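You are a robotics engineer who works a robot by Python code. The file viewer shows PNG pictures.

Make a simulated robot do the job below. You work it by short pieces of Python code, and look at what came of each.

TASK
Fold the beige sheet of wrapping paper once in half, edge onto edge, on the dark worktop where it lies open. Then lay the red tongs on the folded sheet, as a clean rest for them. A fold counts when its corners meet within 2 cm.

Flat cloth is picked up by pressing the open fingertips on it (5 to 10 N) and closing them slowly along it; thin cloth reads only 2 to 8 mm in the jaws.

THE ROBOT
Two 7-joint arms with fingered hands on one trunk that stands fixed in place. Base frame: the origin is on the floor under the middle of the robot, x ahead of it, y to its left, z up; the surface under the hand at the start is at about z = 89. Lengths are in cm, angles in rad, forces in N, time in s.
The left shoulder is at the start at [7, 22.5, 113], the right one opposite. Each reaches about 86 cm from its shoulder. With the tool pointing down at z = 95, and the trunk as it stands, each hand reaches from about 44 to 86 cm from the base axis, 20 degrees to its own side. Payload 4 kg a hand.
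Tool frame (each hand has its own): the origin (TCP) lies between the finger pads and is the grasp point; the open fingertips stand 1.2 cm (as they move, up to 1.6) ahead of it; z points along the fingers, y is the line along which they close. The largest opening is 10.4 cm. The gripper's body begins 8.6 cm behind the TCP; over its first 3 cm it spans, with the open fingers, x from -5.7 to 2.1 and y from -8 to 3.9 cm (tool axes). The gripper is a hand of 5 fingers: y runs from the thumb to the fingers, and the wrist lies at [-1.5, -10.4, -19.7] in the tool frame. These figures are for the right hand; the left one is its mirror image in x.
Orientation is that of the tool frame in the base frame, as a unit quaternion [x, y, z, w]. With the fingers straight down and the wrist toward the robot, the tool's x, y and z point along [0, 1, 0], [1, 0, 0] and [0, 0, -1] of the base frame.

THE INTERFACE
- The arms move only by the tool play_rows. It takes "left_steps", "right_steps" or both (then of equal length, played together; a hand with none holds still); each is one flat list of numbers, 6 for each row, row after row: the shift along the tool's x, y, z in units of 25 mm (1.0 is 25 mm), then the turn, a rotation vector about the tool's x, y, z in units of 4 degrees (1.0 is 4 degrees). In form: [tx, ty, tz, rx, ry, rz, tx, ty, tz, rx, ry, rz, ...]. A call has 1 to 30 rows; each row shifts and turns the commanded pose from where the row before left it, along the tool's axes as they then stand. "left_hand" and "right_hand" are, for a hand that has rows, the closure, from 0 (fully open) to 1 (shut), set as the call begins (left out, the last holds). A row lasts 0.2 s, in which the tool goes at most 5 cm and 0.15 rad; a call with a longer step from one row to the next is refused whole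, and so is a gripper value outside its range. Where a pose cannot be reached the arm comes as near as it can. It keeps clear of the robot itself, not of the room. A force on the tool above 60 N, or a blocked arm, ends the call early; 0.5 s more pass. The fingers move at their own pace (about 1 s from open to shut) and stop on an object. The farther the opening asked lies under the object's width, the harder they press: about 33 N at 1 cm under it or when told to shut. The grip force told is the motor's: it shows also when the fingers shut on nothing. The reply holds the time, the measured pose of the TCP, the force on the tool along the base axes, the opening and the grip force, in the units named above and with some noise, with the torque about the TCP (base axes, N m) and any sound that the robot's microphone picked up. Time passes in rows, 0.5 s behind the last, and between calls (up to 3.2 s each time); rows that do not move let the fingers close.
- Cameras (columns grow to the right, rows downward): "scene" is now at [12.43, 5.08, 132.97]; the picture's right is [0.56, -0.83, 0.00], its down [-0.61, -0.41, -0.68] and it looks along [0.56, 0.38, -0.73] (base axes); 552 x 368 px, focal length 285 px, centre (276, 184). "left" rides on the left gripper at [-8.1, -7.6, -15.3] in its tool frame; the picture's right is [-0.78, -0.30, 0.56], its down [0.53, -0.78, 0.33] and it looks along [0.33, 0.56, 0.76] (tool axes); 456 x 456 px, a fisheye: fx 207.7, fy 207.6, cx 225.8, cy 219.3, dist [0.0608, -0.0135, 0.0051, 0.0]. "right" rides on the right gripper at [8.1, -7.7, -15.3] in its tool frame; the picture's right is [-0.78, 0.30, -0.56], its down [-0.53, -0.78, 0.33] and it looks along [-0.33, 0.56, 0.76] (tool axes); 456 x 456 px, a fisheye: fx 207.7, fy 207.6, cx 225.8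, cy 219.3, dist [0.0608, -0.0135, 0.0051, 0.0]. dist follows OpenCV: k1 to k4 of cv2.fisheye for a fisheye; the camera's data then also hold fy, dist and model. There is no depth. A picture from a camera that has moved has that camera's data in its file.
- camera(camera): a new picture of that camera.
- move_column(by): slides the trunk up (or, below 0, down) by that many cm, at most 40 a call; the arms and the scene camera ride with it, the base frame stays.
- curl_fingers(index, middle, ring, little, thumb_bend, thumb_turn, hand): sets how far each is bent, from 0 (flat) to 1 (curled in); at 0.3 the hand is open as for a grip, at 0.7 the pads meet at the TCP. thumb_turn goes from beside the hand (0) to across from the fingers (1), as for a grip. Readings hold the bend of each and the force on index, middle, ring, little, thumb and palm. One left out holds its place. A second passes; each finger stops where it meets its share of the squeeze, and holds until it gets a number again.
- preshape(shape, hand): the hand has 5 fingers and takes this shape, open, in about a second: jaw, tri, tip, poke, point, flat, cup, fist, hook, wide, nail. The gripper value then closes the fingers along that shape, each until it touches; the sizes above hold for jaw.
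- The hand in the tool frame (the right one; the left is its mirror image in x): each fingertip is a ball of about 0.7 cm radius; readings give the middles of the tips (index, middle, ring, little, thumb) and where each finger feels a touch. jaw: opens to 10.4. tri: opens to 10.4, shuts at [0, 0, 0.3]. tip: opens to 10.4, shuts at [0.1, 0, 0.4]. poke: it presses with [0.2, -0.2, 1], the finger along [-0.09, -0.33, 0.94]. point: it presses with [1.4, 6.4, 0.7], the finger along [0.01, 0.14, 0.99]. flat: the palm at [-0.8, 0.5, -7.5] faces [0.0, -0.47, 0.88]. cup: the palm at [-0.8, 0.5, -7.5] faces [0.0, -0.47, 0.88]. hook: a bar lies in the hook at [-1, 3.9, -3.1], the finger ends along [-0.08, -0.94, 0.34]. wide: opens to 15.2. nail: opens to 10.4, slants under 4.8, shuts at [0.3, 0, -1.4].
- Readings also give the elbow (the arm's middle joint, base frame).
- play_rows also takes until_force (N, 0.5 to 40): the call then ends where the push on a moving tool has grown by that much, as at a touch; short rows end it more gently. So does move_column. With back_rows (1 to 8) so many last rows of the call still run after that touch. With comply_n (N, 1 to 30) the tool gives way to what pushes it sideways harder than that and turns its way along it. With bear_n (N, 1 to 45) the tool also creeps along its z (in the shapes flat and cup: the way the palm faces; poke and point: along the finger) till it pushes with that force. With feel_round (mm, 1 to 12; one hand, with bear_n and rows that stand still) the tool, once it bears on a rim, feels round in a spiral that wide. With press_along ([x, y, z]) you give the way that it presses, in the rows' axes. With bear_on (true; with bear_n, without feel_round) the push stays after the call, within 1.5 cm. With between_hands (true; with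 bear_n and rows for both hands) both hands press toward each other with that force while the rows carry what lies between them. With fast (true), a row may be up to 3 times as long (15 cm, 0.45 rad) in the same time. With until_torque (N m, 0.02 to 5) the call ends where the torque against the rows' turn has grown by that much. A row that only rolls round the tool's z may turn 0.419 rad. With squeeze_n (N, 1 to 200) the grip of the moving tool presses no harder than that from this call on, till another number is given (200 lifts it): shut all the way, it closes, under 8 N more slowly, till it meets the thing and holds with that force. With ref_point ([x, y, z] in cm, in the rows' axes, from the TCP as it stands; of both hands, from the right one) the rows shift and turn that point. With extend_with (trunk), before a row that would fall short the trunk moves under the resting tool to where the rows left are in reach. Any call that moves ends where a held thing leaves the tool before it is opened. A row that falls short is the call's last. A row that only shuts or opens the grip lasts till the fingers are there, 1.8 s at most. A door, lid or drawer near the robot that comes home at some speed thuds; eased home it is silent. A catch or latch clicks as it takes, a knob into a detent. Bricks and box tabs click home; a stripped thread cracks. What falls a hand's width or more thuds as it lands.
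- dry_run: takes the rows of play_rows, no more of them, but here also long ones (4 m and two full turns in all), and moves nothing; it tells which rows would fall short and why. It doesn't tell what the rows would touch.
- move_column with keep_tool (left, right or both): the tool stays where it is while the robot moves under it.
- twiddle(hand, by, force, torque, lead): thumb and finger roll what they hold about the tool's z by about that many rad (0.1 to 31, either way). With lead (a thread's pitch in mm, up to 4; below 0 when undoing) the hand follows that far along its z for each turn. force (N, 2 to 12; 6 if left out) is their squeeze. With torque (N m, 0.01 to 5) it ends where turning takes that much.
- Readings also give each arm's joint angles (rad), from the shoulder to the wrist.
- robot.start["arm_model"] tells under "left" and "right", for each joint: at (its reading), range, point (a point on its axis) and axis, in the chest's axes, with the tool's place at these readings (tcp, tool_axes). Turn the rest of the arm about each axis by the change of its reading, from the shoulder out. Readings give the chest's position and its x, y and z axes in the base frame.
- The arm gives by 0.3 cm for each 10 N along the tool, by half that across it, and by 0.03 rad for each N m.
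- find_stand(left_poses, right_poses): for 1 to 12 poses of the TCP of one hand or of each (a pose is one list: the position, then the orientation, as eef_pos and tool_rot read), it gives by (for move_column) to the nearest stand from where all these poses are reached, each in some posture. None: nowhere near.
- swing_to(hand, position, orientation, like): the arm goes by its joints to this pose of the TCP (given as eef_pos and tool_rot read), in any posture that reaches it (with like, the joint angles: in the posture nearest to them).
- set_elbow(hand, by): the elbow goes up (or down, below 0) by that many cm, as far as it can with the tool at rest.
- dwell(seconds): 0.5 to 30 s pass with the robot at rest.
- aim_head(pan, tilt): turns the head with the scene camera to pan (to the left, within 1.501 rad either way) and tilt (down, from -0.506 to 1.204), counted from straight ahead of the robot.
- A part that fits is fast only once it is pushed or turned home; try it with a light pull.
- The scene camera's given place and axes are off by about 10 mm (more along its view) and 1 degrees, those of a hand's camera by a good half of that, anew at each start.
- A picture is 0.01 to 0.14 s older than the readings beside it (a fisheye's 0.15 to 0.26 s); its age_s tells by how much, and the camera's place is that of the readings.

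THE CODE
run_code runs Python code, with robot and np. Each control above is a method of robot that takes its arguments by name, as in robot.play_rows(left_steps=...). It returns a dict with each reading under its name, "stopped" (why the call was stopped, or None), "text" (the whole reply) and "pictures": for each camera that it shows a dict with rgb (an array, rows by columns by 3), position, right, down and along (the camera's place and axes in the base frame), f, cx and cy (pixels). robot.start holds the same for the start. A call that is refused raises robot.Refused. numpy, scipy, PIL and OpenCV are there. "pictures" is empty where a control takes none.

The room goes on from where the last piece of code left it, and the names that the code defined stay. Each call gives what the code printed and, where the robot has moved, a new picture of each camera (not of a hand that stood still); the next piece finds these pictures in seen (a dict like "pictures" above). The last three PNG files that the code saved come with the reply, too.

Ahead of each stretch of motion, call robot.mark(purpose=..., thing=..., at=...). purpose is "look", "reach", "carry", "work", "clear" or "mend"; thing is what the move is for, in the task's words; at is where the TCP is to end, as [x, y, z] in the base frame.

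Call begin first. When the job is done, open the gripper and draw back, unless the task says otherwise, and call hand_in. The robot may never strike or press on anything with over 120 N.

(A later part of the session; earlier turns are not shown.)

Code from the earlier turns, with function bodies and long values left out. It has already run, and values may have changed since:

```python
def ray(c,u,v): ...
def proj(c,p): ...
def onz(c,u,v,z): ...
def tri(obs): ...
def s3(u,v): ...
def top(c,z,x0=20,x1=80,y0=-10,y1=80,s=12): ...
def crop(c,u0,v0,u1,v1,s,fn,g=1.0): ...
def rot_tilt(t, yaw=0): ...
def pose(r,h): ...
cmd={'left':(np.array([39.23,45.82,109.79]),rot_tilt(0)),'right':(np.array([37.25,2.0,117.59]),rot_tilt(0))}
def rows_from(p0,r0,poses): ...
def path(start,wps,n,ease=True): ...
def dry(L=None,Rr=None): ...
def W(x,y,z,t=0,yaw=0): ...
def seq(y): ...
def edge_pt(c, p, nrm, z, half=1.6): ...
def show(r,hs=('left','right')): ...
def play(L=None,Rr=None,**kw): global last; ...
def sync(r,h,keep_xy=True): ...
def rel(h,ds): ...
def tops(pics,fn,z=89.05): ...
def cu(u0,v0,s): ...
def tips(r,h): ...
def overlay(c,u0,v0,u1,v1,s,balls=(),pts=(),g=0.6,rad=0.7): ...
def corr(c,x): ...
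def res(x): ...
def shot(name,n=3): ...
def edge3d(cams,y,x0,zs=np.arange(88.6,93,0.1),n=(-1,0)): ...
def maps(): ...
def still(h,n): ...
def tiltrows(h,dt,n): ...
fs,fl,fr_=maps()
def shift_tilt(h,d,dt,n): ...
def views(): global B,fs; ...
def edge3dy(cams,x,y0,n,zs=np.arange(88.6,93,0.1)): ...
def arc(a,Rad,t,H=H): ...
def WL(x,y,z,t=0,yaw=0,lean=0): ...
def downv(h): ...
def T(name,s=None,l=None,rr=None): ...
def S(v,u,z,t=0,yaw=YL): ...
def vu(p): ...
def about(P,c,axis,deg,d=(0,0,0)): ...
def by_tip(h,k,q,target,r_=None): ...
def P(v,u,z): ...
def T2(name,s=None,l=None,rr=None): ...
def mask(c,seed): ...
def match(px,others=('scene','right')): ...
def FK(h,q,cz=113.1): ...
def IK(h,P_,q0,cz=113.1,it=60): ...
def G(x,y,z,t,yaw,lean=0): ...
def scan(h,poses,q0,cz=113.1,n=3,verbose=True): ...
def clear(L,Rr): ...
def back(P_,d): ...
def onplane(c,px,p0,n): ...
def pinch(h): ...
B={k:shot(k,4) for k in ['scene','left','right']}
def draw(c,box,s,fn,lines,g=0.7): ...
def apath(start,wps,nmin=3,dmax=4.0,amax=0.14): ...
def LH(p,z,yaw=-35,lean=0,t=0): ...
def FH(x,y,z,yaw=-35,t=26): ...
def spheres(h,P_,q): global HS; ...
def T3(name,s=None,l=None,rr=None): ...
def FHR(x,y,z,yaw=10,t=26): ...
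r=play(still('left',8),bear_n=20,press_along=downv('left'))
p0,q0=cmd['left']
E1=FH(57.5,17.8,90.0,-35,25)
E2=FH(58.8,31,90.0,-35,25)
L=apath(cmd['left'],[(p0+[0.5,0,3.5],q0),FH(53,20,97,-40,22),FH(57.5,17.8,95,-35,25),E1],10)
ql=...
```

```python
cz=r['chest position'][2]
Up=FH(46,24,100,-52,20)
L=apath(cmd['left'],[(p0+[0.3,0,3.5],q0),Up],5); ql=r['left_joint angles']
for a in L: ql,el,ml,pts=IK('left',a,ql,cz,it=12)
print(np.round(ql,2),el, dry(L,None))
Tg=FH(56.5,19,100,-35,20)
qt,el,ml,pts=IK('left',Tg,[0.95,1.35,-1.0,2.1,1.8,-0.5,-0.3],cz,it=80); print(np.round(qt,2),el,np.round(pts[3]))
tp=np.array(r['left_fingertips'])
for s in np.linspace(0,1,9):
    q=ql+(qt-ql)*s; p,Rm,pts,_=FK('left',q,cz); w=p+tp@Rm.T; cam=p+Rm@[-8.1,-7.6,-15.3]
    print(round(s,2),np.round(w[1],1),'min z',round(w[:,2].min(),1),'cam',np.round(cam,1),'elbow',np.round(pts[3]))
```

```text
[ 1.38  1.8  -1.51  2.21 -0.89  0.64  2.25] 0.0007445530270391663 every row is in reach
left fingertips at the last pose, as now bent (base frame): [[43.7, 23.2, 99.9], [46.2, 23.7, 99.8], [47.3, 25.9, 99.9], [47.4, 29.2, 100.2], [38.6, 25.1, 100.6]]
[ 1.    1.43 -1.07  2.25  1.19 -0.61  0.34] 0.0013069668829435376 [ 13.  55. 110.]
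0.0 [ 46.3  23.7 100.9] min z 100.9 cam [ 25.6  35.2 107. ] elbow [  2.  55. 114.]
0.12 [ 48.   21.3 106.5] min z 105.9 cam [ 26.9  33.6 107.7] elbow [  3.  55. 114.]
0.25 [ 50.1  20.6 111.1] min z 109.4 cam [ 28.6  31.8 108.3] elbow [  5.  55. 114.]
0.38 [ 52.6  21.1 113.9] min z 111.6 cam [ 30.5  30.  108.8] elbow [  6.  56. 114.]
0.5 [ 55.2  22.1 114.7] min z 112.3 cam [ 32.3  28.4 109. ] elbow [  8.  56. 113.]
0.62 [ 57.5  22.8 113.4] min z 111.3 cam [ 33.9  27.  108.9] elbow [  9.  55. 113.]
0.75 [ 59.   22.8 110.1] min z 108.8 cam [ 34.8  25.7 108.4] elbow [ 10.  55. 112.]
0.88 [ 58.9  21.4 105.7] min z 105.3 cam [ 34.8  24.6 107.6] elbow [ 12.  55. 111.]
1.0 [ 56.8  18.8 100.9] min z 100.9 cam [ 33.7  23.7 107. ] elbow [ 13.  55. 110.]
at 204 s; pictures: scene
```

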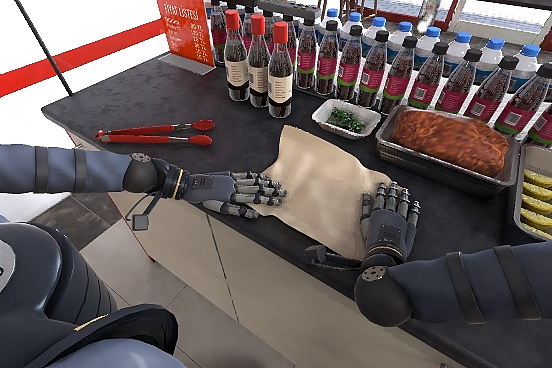

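```python
Up=FH(45,24.3,97,-53,21)
L=apath(cmd['left'],[(p0+[0.3,0,3],q0),Up],4)
robot.mark(purpose='mend',thing='beige sheet of wrapping paper',at=[float(x) for x in Tg[0]])
r=play(L); show(r,['left'])
r=robot.swing_to(hand='left',position=[float(x) for x in Tg[0]],orientation=[float(x) for x in Tg[1].as_quat()],like=[float(x) for x in qt])
cmd['left']=Tg; show(r,['left','right']); print(r['left_joint angles'])
E1=FH(57.5,17.8,90.0,-35,22); E2=FH(58.8,31,90.0,-35,22)
ql=r['left_joint angles']
for a in path(Tg,[E1],3)+path(E1,[E2],3):
    ql,el,ml,pts=IK('left',a,ql,r['chest position'][2],it=12); print(np.round(ql,2),np.round(pts[3]),np.round(pts[5]),round(el,2))
views()
```

```text
t 205.2 stopped None
left pos [38.58 30.64 91.21] cmd [38.77 30.74 92.11] roterr deg [ 0.18 -0.22 -0.08] F [0.4, -0.4, 0.6] M [-0.03, -0.01, 0.02] w 0.0 gf 0.0
   ff [0.0, 0.0, 0.1, 0.1, 0.0, 0.0] tips [[-1.16, 9.8, -2.44], [1.11, 10.61, -2.03], [3.37, 9.78, -2.47], [5.38, 7.48, -3.59], [-4.12, 5.61, -4.77]] elbow [1.67, 55.06, 114.31]
t 208.5 stopped None
left pos [48.52 23.32 95.36] cmd [48.51 23.25 95.26] roterr deg [-0.16 -0.44  0.08] F [-0.4, -0.1, -0.9] M [0.0, 0.05, -0.01] w 9.6 gf 0.0
   ff [0.0, 0.0, 0.0, 0.0, 0.0, 0.0] tips [[-1.16, 9.56, -2.47], [1.11, 10.61, -2.03], [3.37, 9.78, -2.47], [5.38, 7.48, -3.59], [-4.12, 5.61, -4.77]] elbow [13.11, 55.02, 110.16]
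right pos [49.06  6.44 83.03] cmd [49.15  6.05 83.07] roterr deg [ 0.92 -1.42 -0.08] F [-1.6, 1.0, 18.3] M [0.27, -0.32, -0.16] w 0.01 gf 0.0
   ff [0.1, 0.2, 0.1, 0.0, 0.6, 0.0] tips [[1.11, 9.59, -2.47], [-1.08, 10.72, -1.99], [-3.24, 9.89, -2.37], [-5.47, 7.47, -3.61], [3.73, 5.79, -4.7]] elbow [39.91, -22.16, 113.81]
[1.456, 1.447, -1.471, 2.257, 1.251, -0.599, 0.358]
[ 1.39  1.43 -1.52  2.25  1.12 -0.52  0.42] [ 13.  55. 110.] [ 36.  34. 107.] 0.0
[ 1.29  1.39 -1.56  2.21  0.87 -0.42  0.58] [ 15.  55. 109.] [ 36.  33. 102.] 0.0
[ 1.19  1.35 -1.57  2.17  0.68 -0.37  0.71] [ 15.  54. 108.] [37. 33. 99.] 0.0
[ 1.3   1.42 -1.67  2.11  0.97 -0.26  0.42] [ 13.  55. 109.] [37. 37. 99.] 0.0
[ 1.41  1.5  -1.78  1.99  1.75 -0.22 -0.38] [ 11.  55. 110.] [37. 42. 99.] 0.0
[ 1.38  1.53 -1.74  1.9   2.18 -0.28 -0.84] [ 10.  55. 110.] [38. 46. 99.] 0.0
at 211 s; pictures: scene, right, left, a.png, b.png, c.png
```

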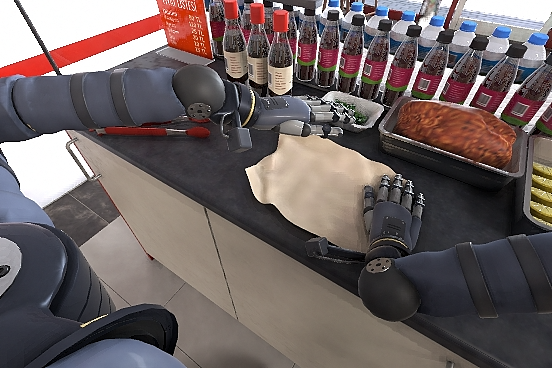

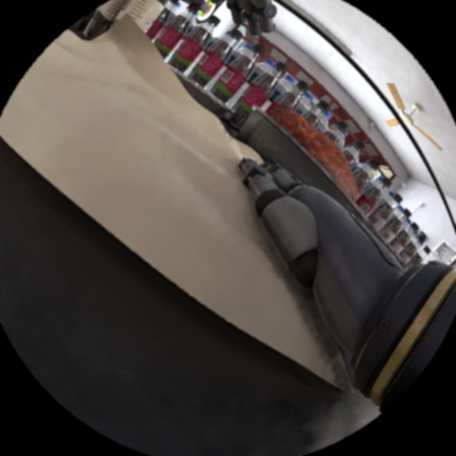

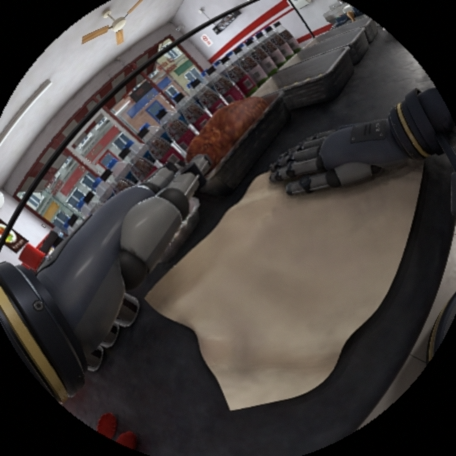

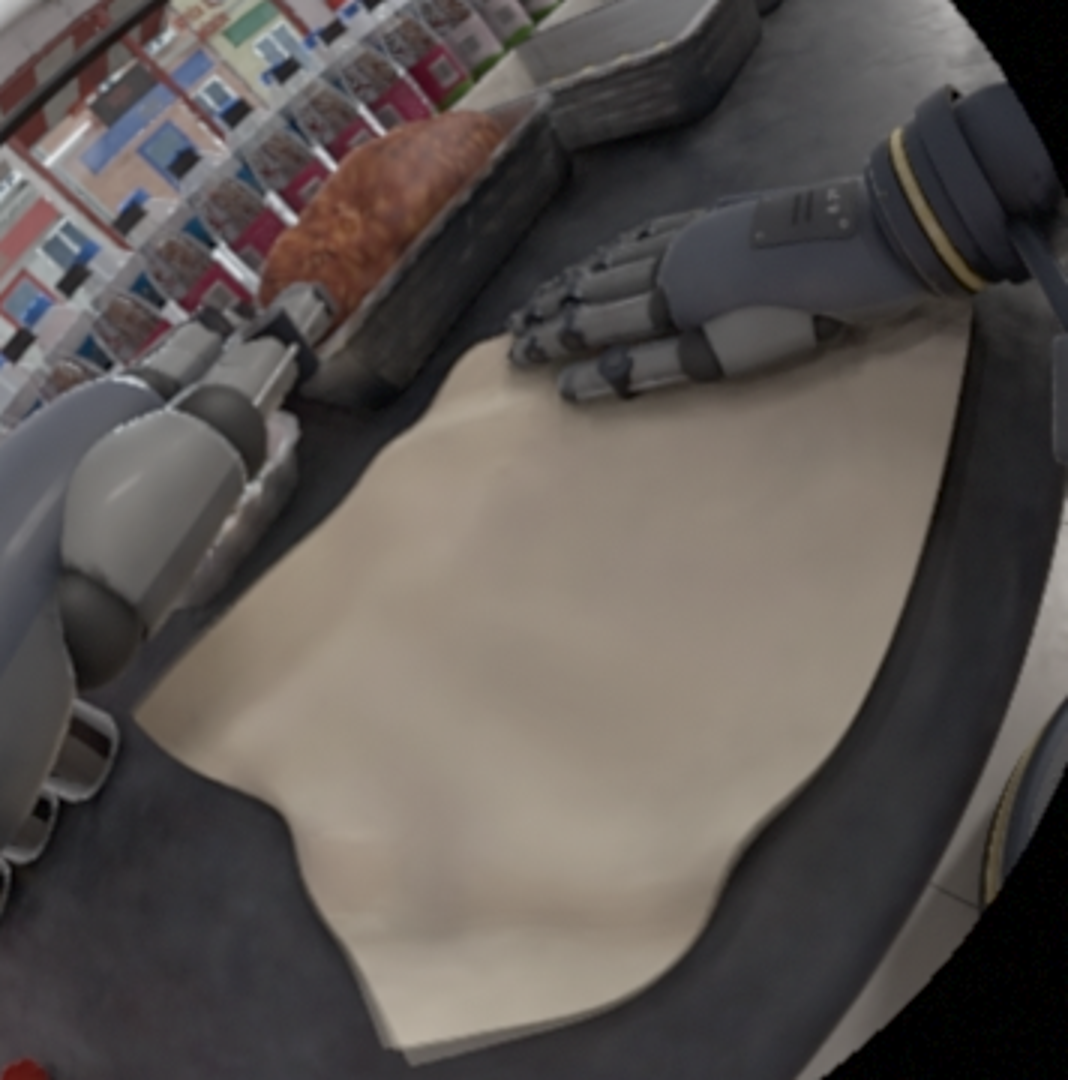

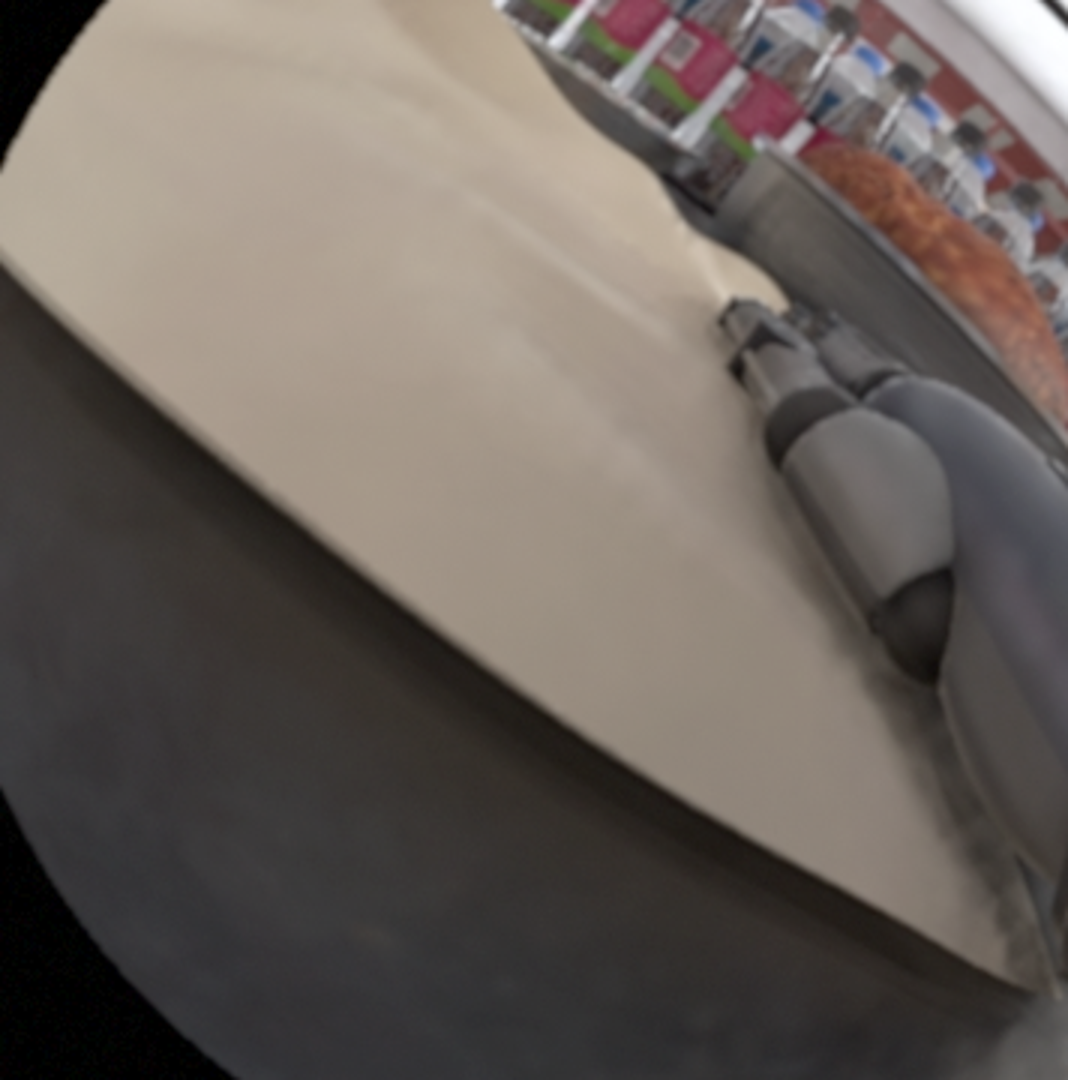

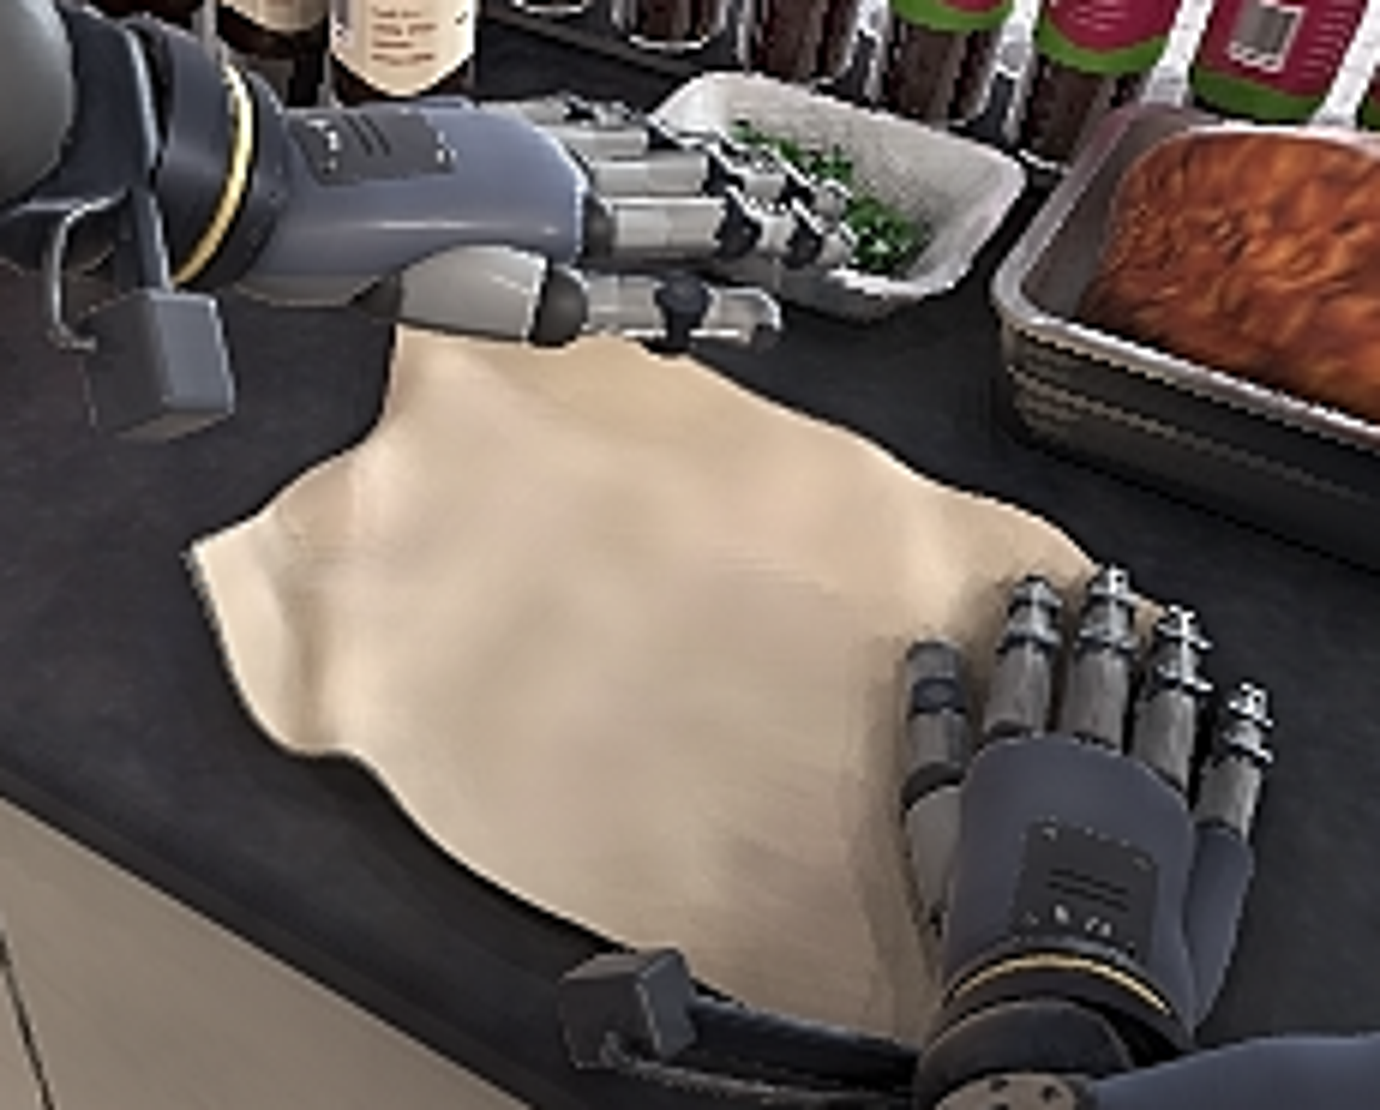

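```python
views()
```

```text
at 212 s; pictures: a.png, b.png, c.png
```

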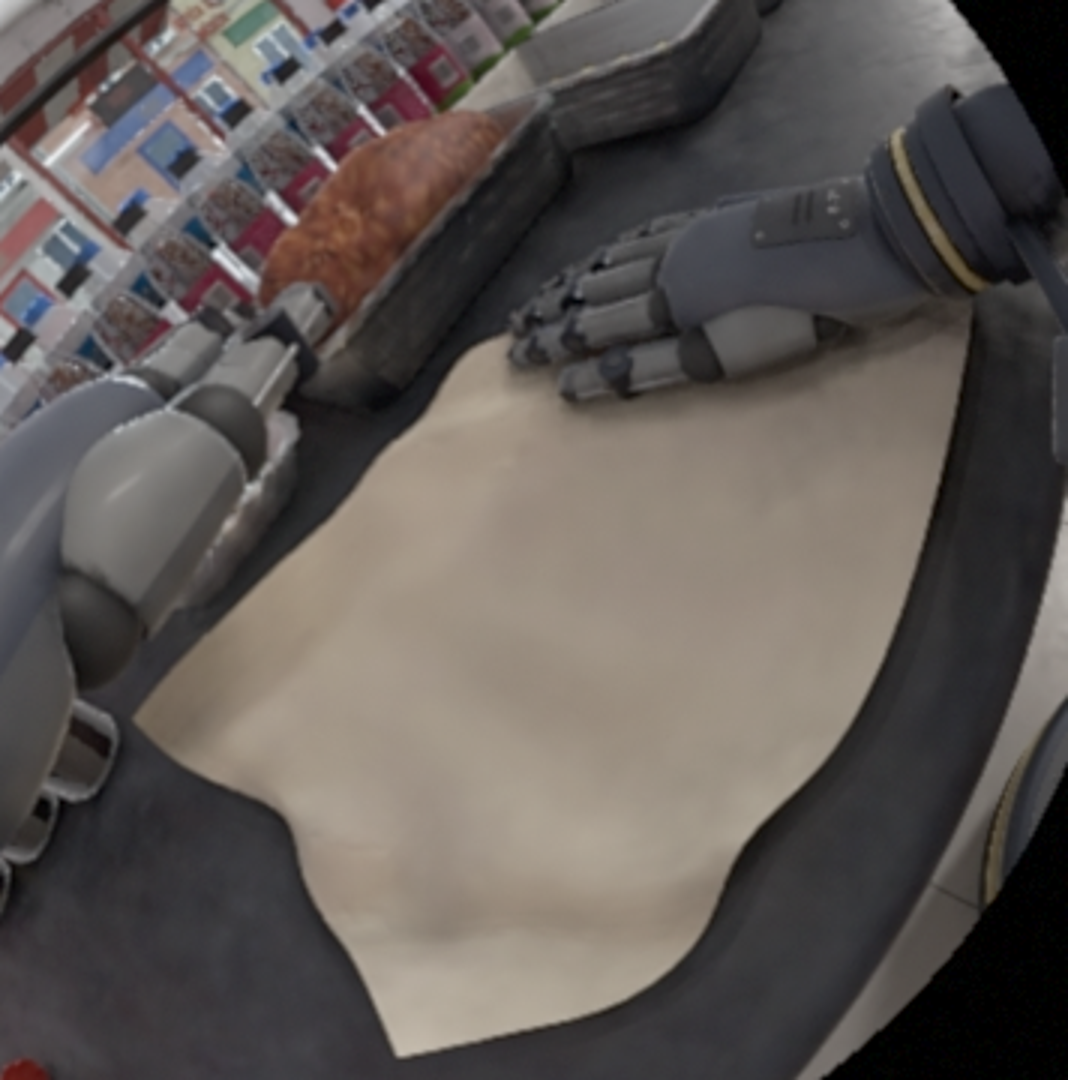

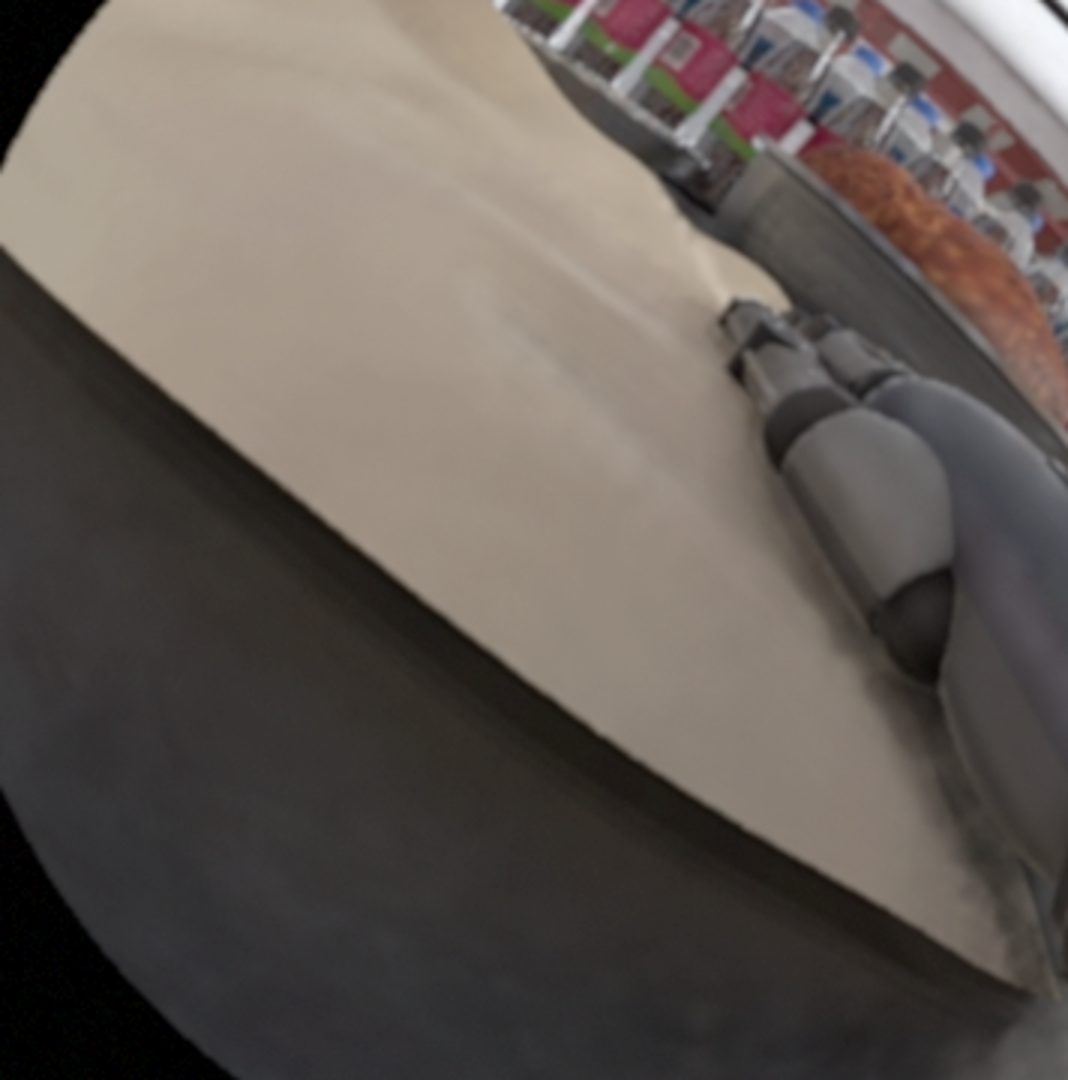

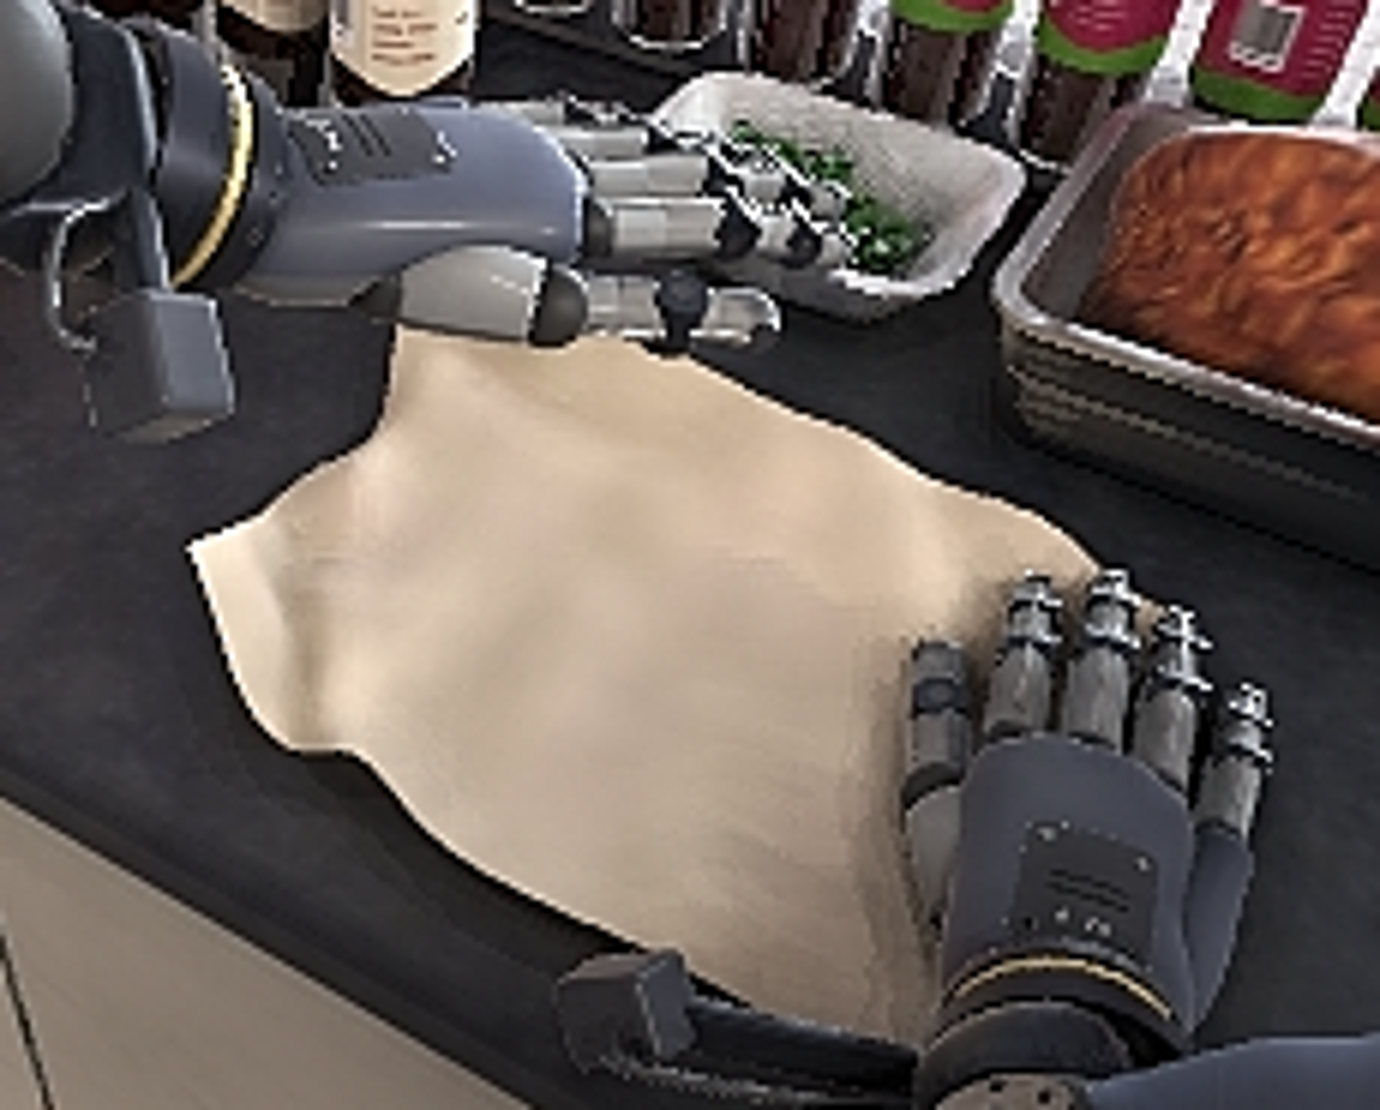

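```python
zl=fl
np.set_printoptions(precision=2,suppress=True)
NL=T3('NL',s=(188,548),l=(398,1057))
T3('left edge dent',s=(378,428),l=(285,820))
T3('near wave',s=(355,752),l=(745,850))
T3('near wave low',s=(290,750),l=(690,950))
for z in (89.2,91,93,95): print(z,'FL',onz(B['left'],*fl(133,718),z))
T3('far bump',s=(1020,510),l=(470,347))
T3('far y18',s=(860,432),l=(385,447))
print('NR',onz(B['left'],*fl(972,312),89.3),onz(B['right'],*fr_(1035,995),89.3))
print(r['left_joint angles'],r['right_joint angles'])
import PIL.Image as I
I.fromarray(np.hstack([top(B['scene'],89.3,28,70,-5,45,14),top(B['left'],89.3,28,70,-5,45,14)])).save('a.png')
I.fromarray(B['scene']['rgb']).resize((1104,736),I.BICUBIC).save('b.png')
```

```text
NL [39.  30.2 94.6] err 0.6
left edge dent [51.6 31.8 89.3] err 1.3
near wave [36.8 22.7 92.2] err 0.2
near wave low [36.9 25.2 90.5] err 0.5
89.2 FL [67.16 37.13 89.2 ]
91 FL [63.66 35.63 91.  ]
93 FL [59.77 33.96 93.  ]
95 FL [55.88 32.29 95.  ]
far bump [57.4 10.2 91.9] err 0.7
far y18 [59.  16.3 91.3] err 0.4
NR [37.14  4.16 89.3 ] [36.94  3.68 89.3 ]
[1.456, 1.447, -1.471, 2.257, 1.251, -0.599, 0.358] [1.698, 0.037, -2.201, 2.018, -2.812, 1.496, -0.904]
at 212 s; pictures: a.png, b.png
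```

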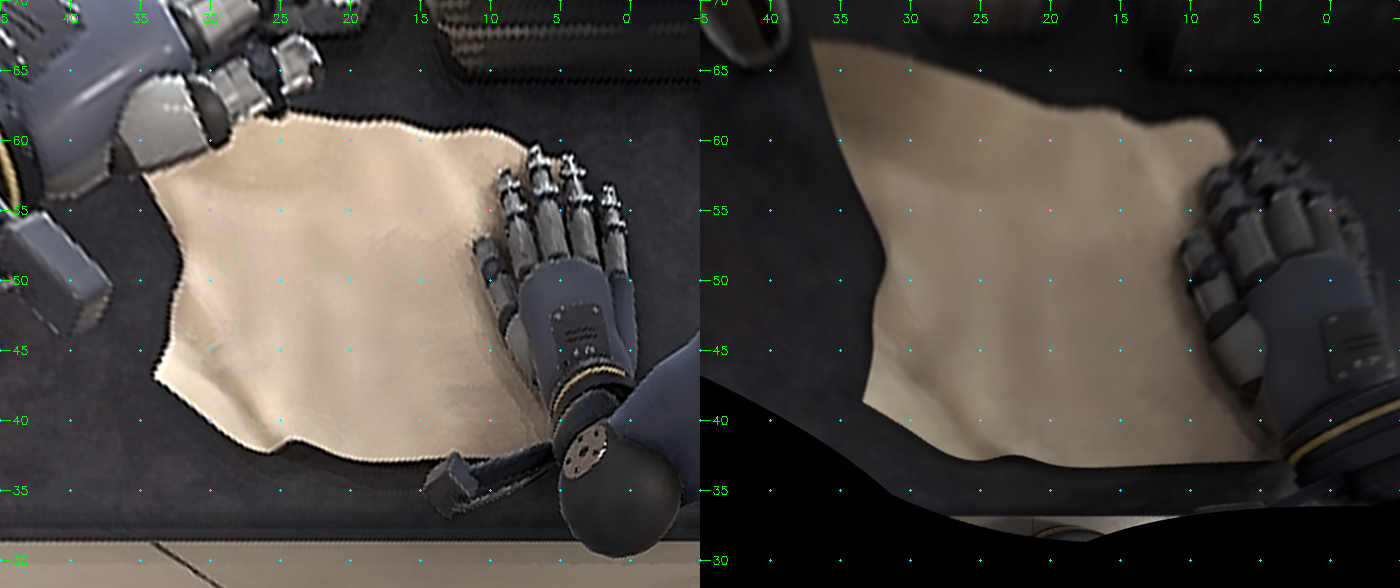

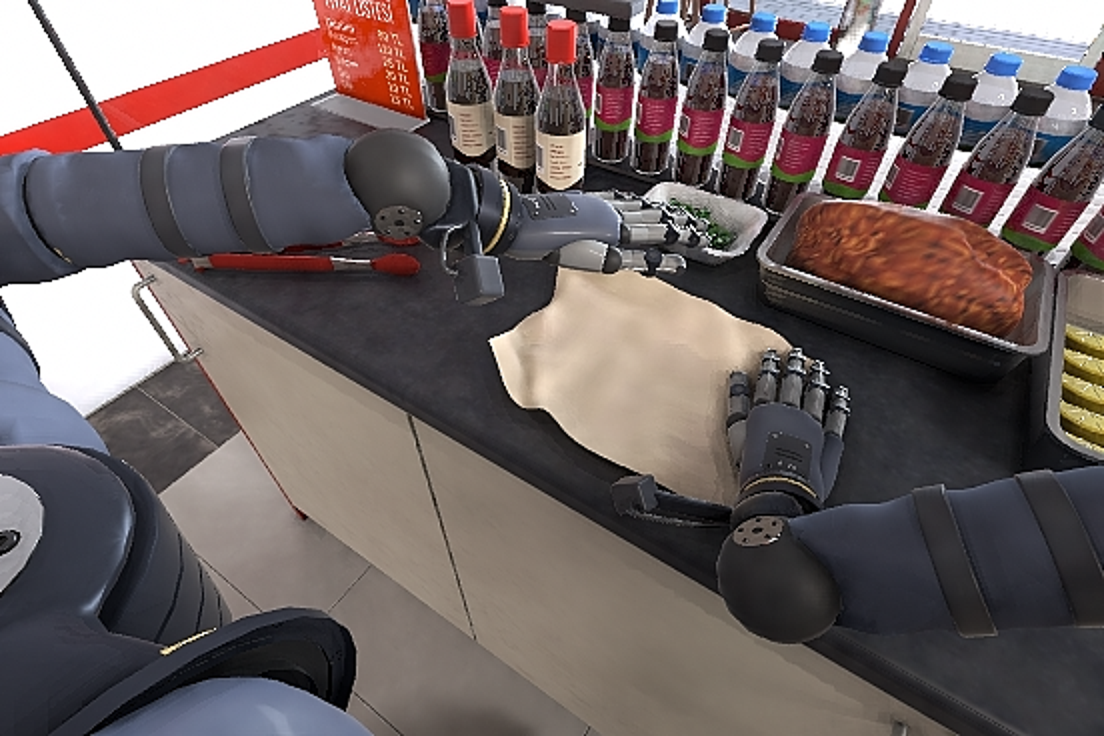

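```python
E0=FH(57.0,17.8,92.5,-35,22); E1=FH(57.5,17.8,90.0,-35,22); E2=FH(59.0,31.5,90.0,-35,22)
L=apath(cmd['left'],[E0,E1],5,dmax=2.5)
clear(L,None); print(dry(L)[:300])
robot.mark(purpose='mend',thing='wrapping paper',at=[float(v) for v in E2[0]])
r=play(L,until_force=8); show(r,['left'])
cmd['left']=(pose(r,'left')[0],cmd['left'][1])
dz=cmd['left'][0][2]-E1[0][2]; print('dz',dz, r['left_joint angles'])
print(r['right_fingertips'], r['right_contact_force'])
```

```text
gap between the arms: [10.2, 8.7, 6.8, 5.2, 4.1, 3.6] 
lowest non-tip part: 86.3
every row is in reach
left fingertips at the last pose, as now bent (base frame): [[55.5, 16.4, 90.9], [57.7, 17.6, 90.8], [58.3, 20.0, 90.8], [57.3, 23.2, 91.1], [50.1, 16.6, 91.4]]
t 217.0 stopped None
left pos [49.63 22.05 85.04] cmd [49.65 21.95 84.95] roterr deg [-0.12  0.07 -0.07] F [0.0, 0.7, -0.5] M [-0.01, -0.01, 0.01] w 9.6 gf 0.2
   ff [0.0, 0.1, 0.1, 0.0, 0.0, 0.0] tips [[-1.16, 9.56, -2.47], [1.11, 10.61, -2.03], [3.37, 9.78, -2.47], [5.38, 7.48, -3.59], [-4.12, 5.61, -4.77]] elbow [15.35, 54.28, 107.47]
dz 0.0880560490662532 [1.164, 1.353, -1.529, 2.166, 0.717, -0.368, 0.67]
[[1.15, 9.56, -2.41], [-1.08, 10.56, -2.02], [-3.12, 9.73, -2.39], [-5.47, 7.47, -3.61], [3.51, 5.79, -4.68]] [-0.5, -0.9, 19.0]
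at 217 s; pictures: scene, right, left
```

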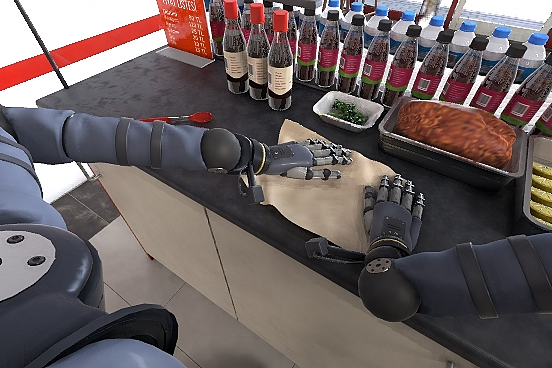

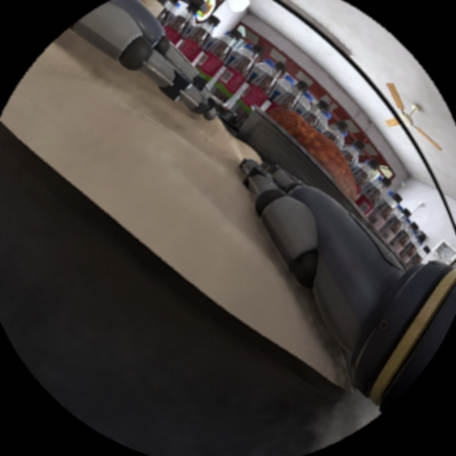

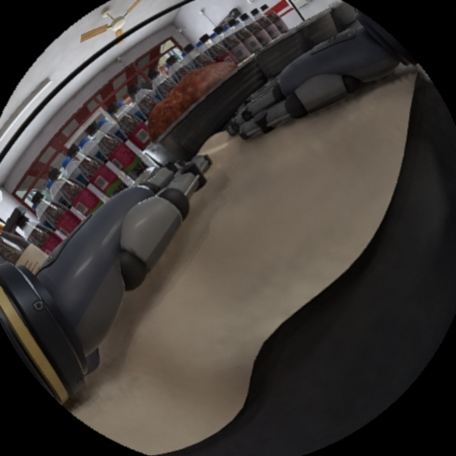

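```python
E1b=(E1[0]+[0,0.3,-0.9],E1[1]); E2b=(E2[0]+[0,0,-0.9],E2[1])
L=path(cmd['left'],[E1b],3)+[E1b]*2+path(E1b,[E2b],12)
print(dry(L)[:200])
r=play(L,bear_n=12); show(r,['left'])
cmd['left']=(pose(r,'left')[0],cmd['left'][1]); print(tips(r,'left'),r['left_joint angles'])
views()
```

```text
every row is in reach
left fingertips at the last pose, as now bent (base frame): [[57.0, 30.0, 89.9], [59.3, 31.2, 89.8], [59.8, 33.5, 89.9], [58.9, 36.7, 90.1], [51.7, 30.2, 90.4]]
t 221.0 stopped None
left pos [51.14 35.17 83.56] cmd [51.15 35.65 84.05] roterr deg [-0.26 -1.57 -0.69] F [0.4, -4.5, 10.9] M [-0.16, -0.68, -0.36] w 9.6 gf 0.1
   ff [0.7, 4.1, 1.5, 0.0, 0.2, 0.0] tips [[-1.16, 9.56, -2.47], [1.18, 10.53, -1.93], [3.13, 9.72, -2.27], [5.42, 7.42, -3.35], [-3.95, 5.7, -4.79]] elbow [10.67, 55.27, 109.26]
[[56.75 29.62 89.61]
 [59.01 30.88 89.53]
 [59.43 32.98 89.55]
 [58.71 36.32 89.65]
 [51.49 29.96 90.17]] [1.211, 1.51, -1.621, 1.859, 2.393, -0.255, -1.082]
at 221 s; pictures: scene, left, a.png, b.png, c.png
```

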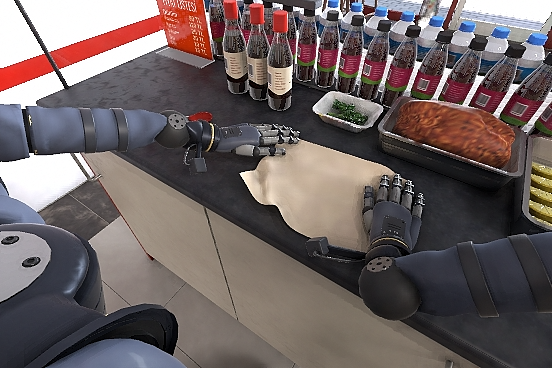

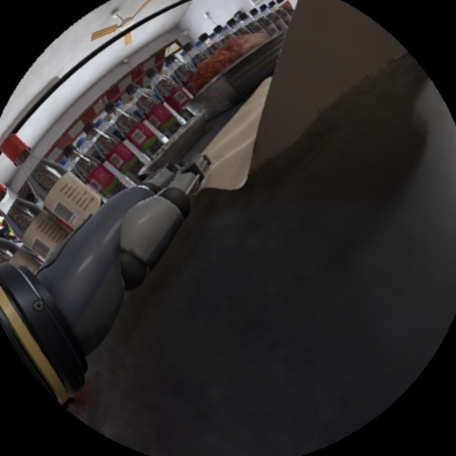

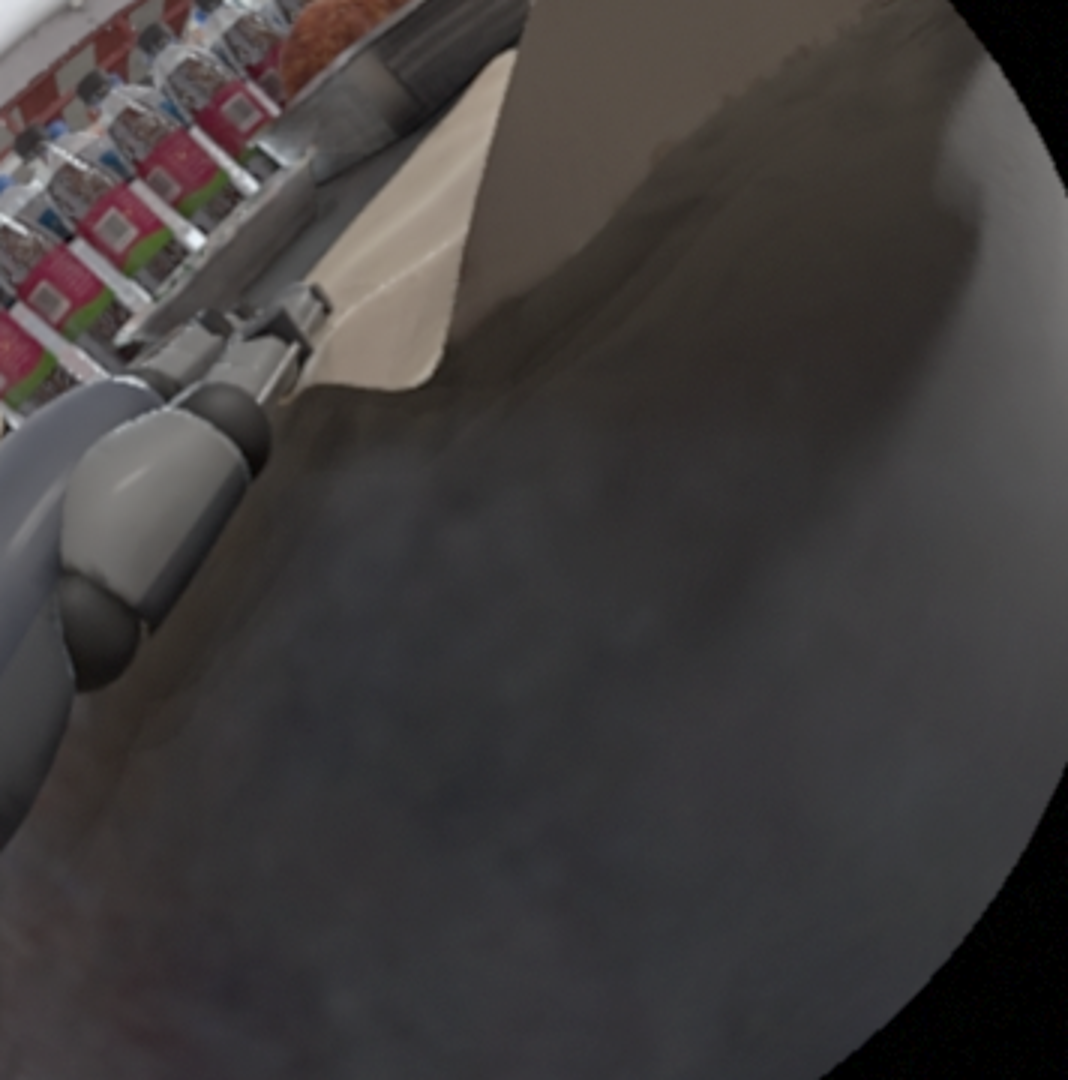

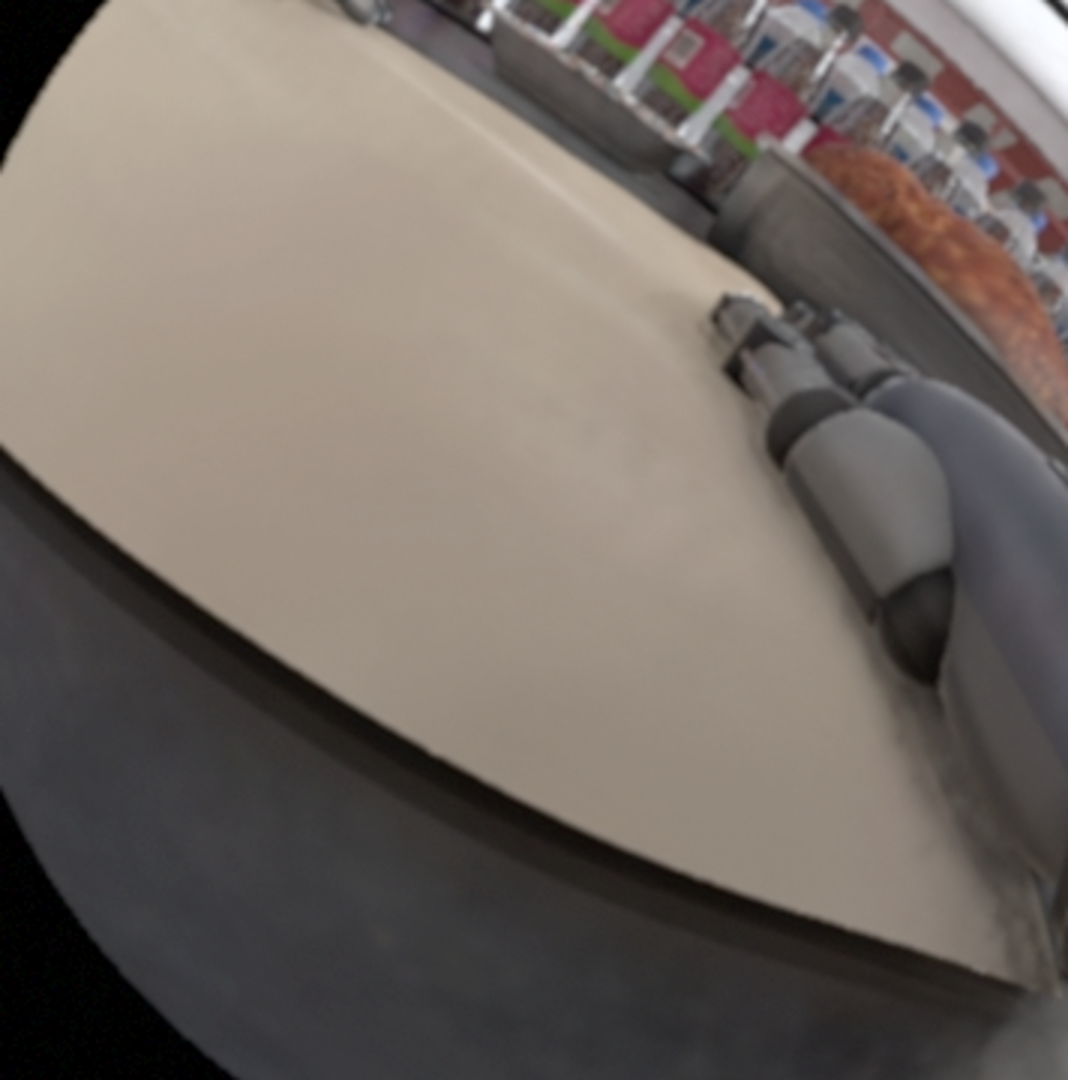

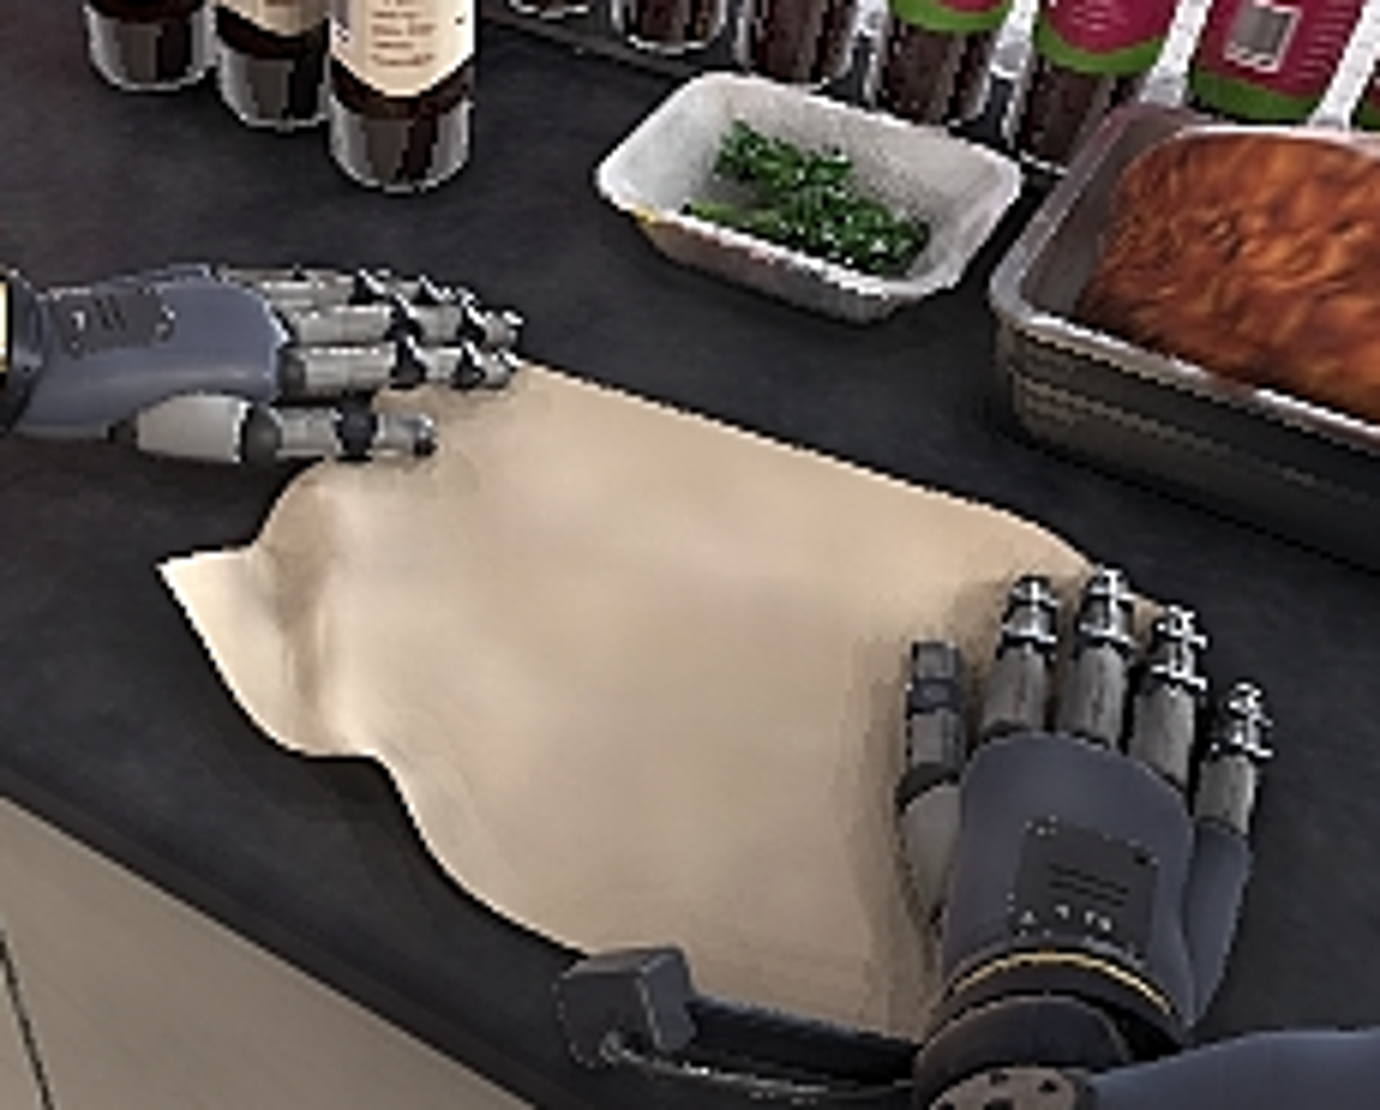

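```python
H1=FH(58,30,96.5,-35,20); H2=FH(48.5,17.5,96.5,-35,18)
L=apath(cmd['left'],[H1,H2],6,dmax=3.5)
clear(L,None); print(dry(L)[:300])
robot.mark(purpose='mend',thing='wrapping paper',at=[float(v) for v in H2[0]])
r=play(L); show(r,['left']); print(r['left_joint angles'])
views()
```

```text
gap between the arms: [16.5, 16.8, 17.2, 17.2, 16.2, 14.4, 12.1, 10.0, 7.6, 5.9] 
lowest non-tip part: 86.3
every row is in reach
left fingertips at the last pose, as now bent (base frame): [[46.5, 16.6, 96.5], [48.7, 18.0, 96.3], [49.0, 20.2, 96.4], [48.3, 23.5, 96.8], [41.2, 16.9, 97.6]]
t 224.5 stopped None
left pos [40.22 22.29 91.  ] cmd [40.38 21.84 92.08] roterr deg [-0.31 -0.24  0.14] F [-0.6, 0.0, -0.6] M [-0.02, -0.02, -0.01] w 0.03 gf 0.1
   ff [0.1, 0.1, 0.0, 0.0, 0.0, 0.1] tips [[-1.22, 9.29, -2.13], [1.14, 10.66, -1.89], [3.21, 9.52, -1.92], [5.56, 7.43, -3.56], [-4.0, 5.6, -4.69]] elbow [7.14, 55.68, 110.87]
[1.306, 1.62, -1.506, 2.506, 0.953, -0.545, 0.571]
at 225 s; pictures: scene, right, left, a.png, b.png, c.png
```

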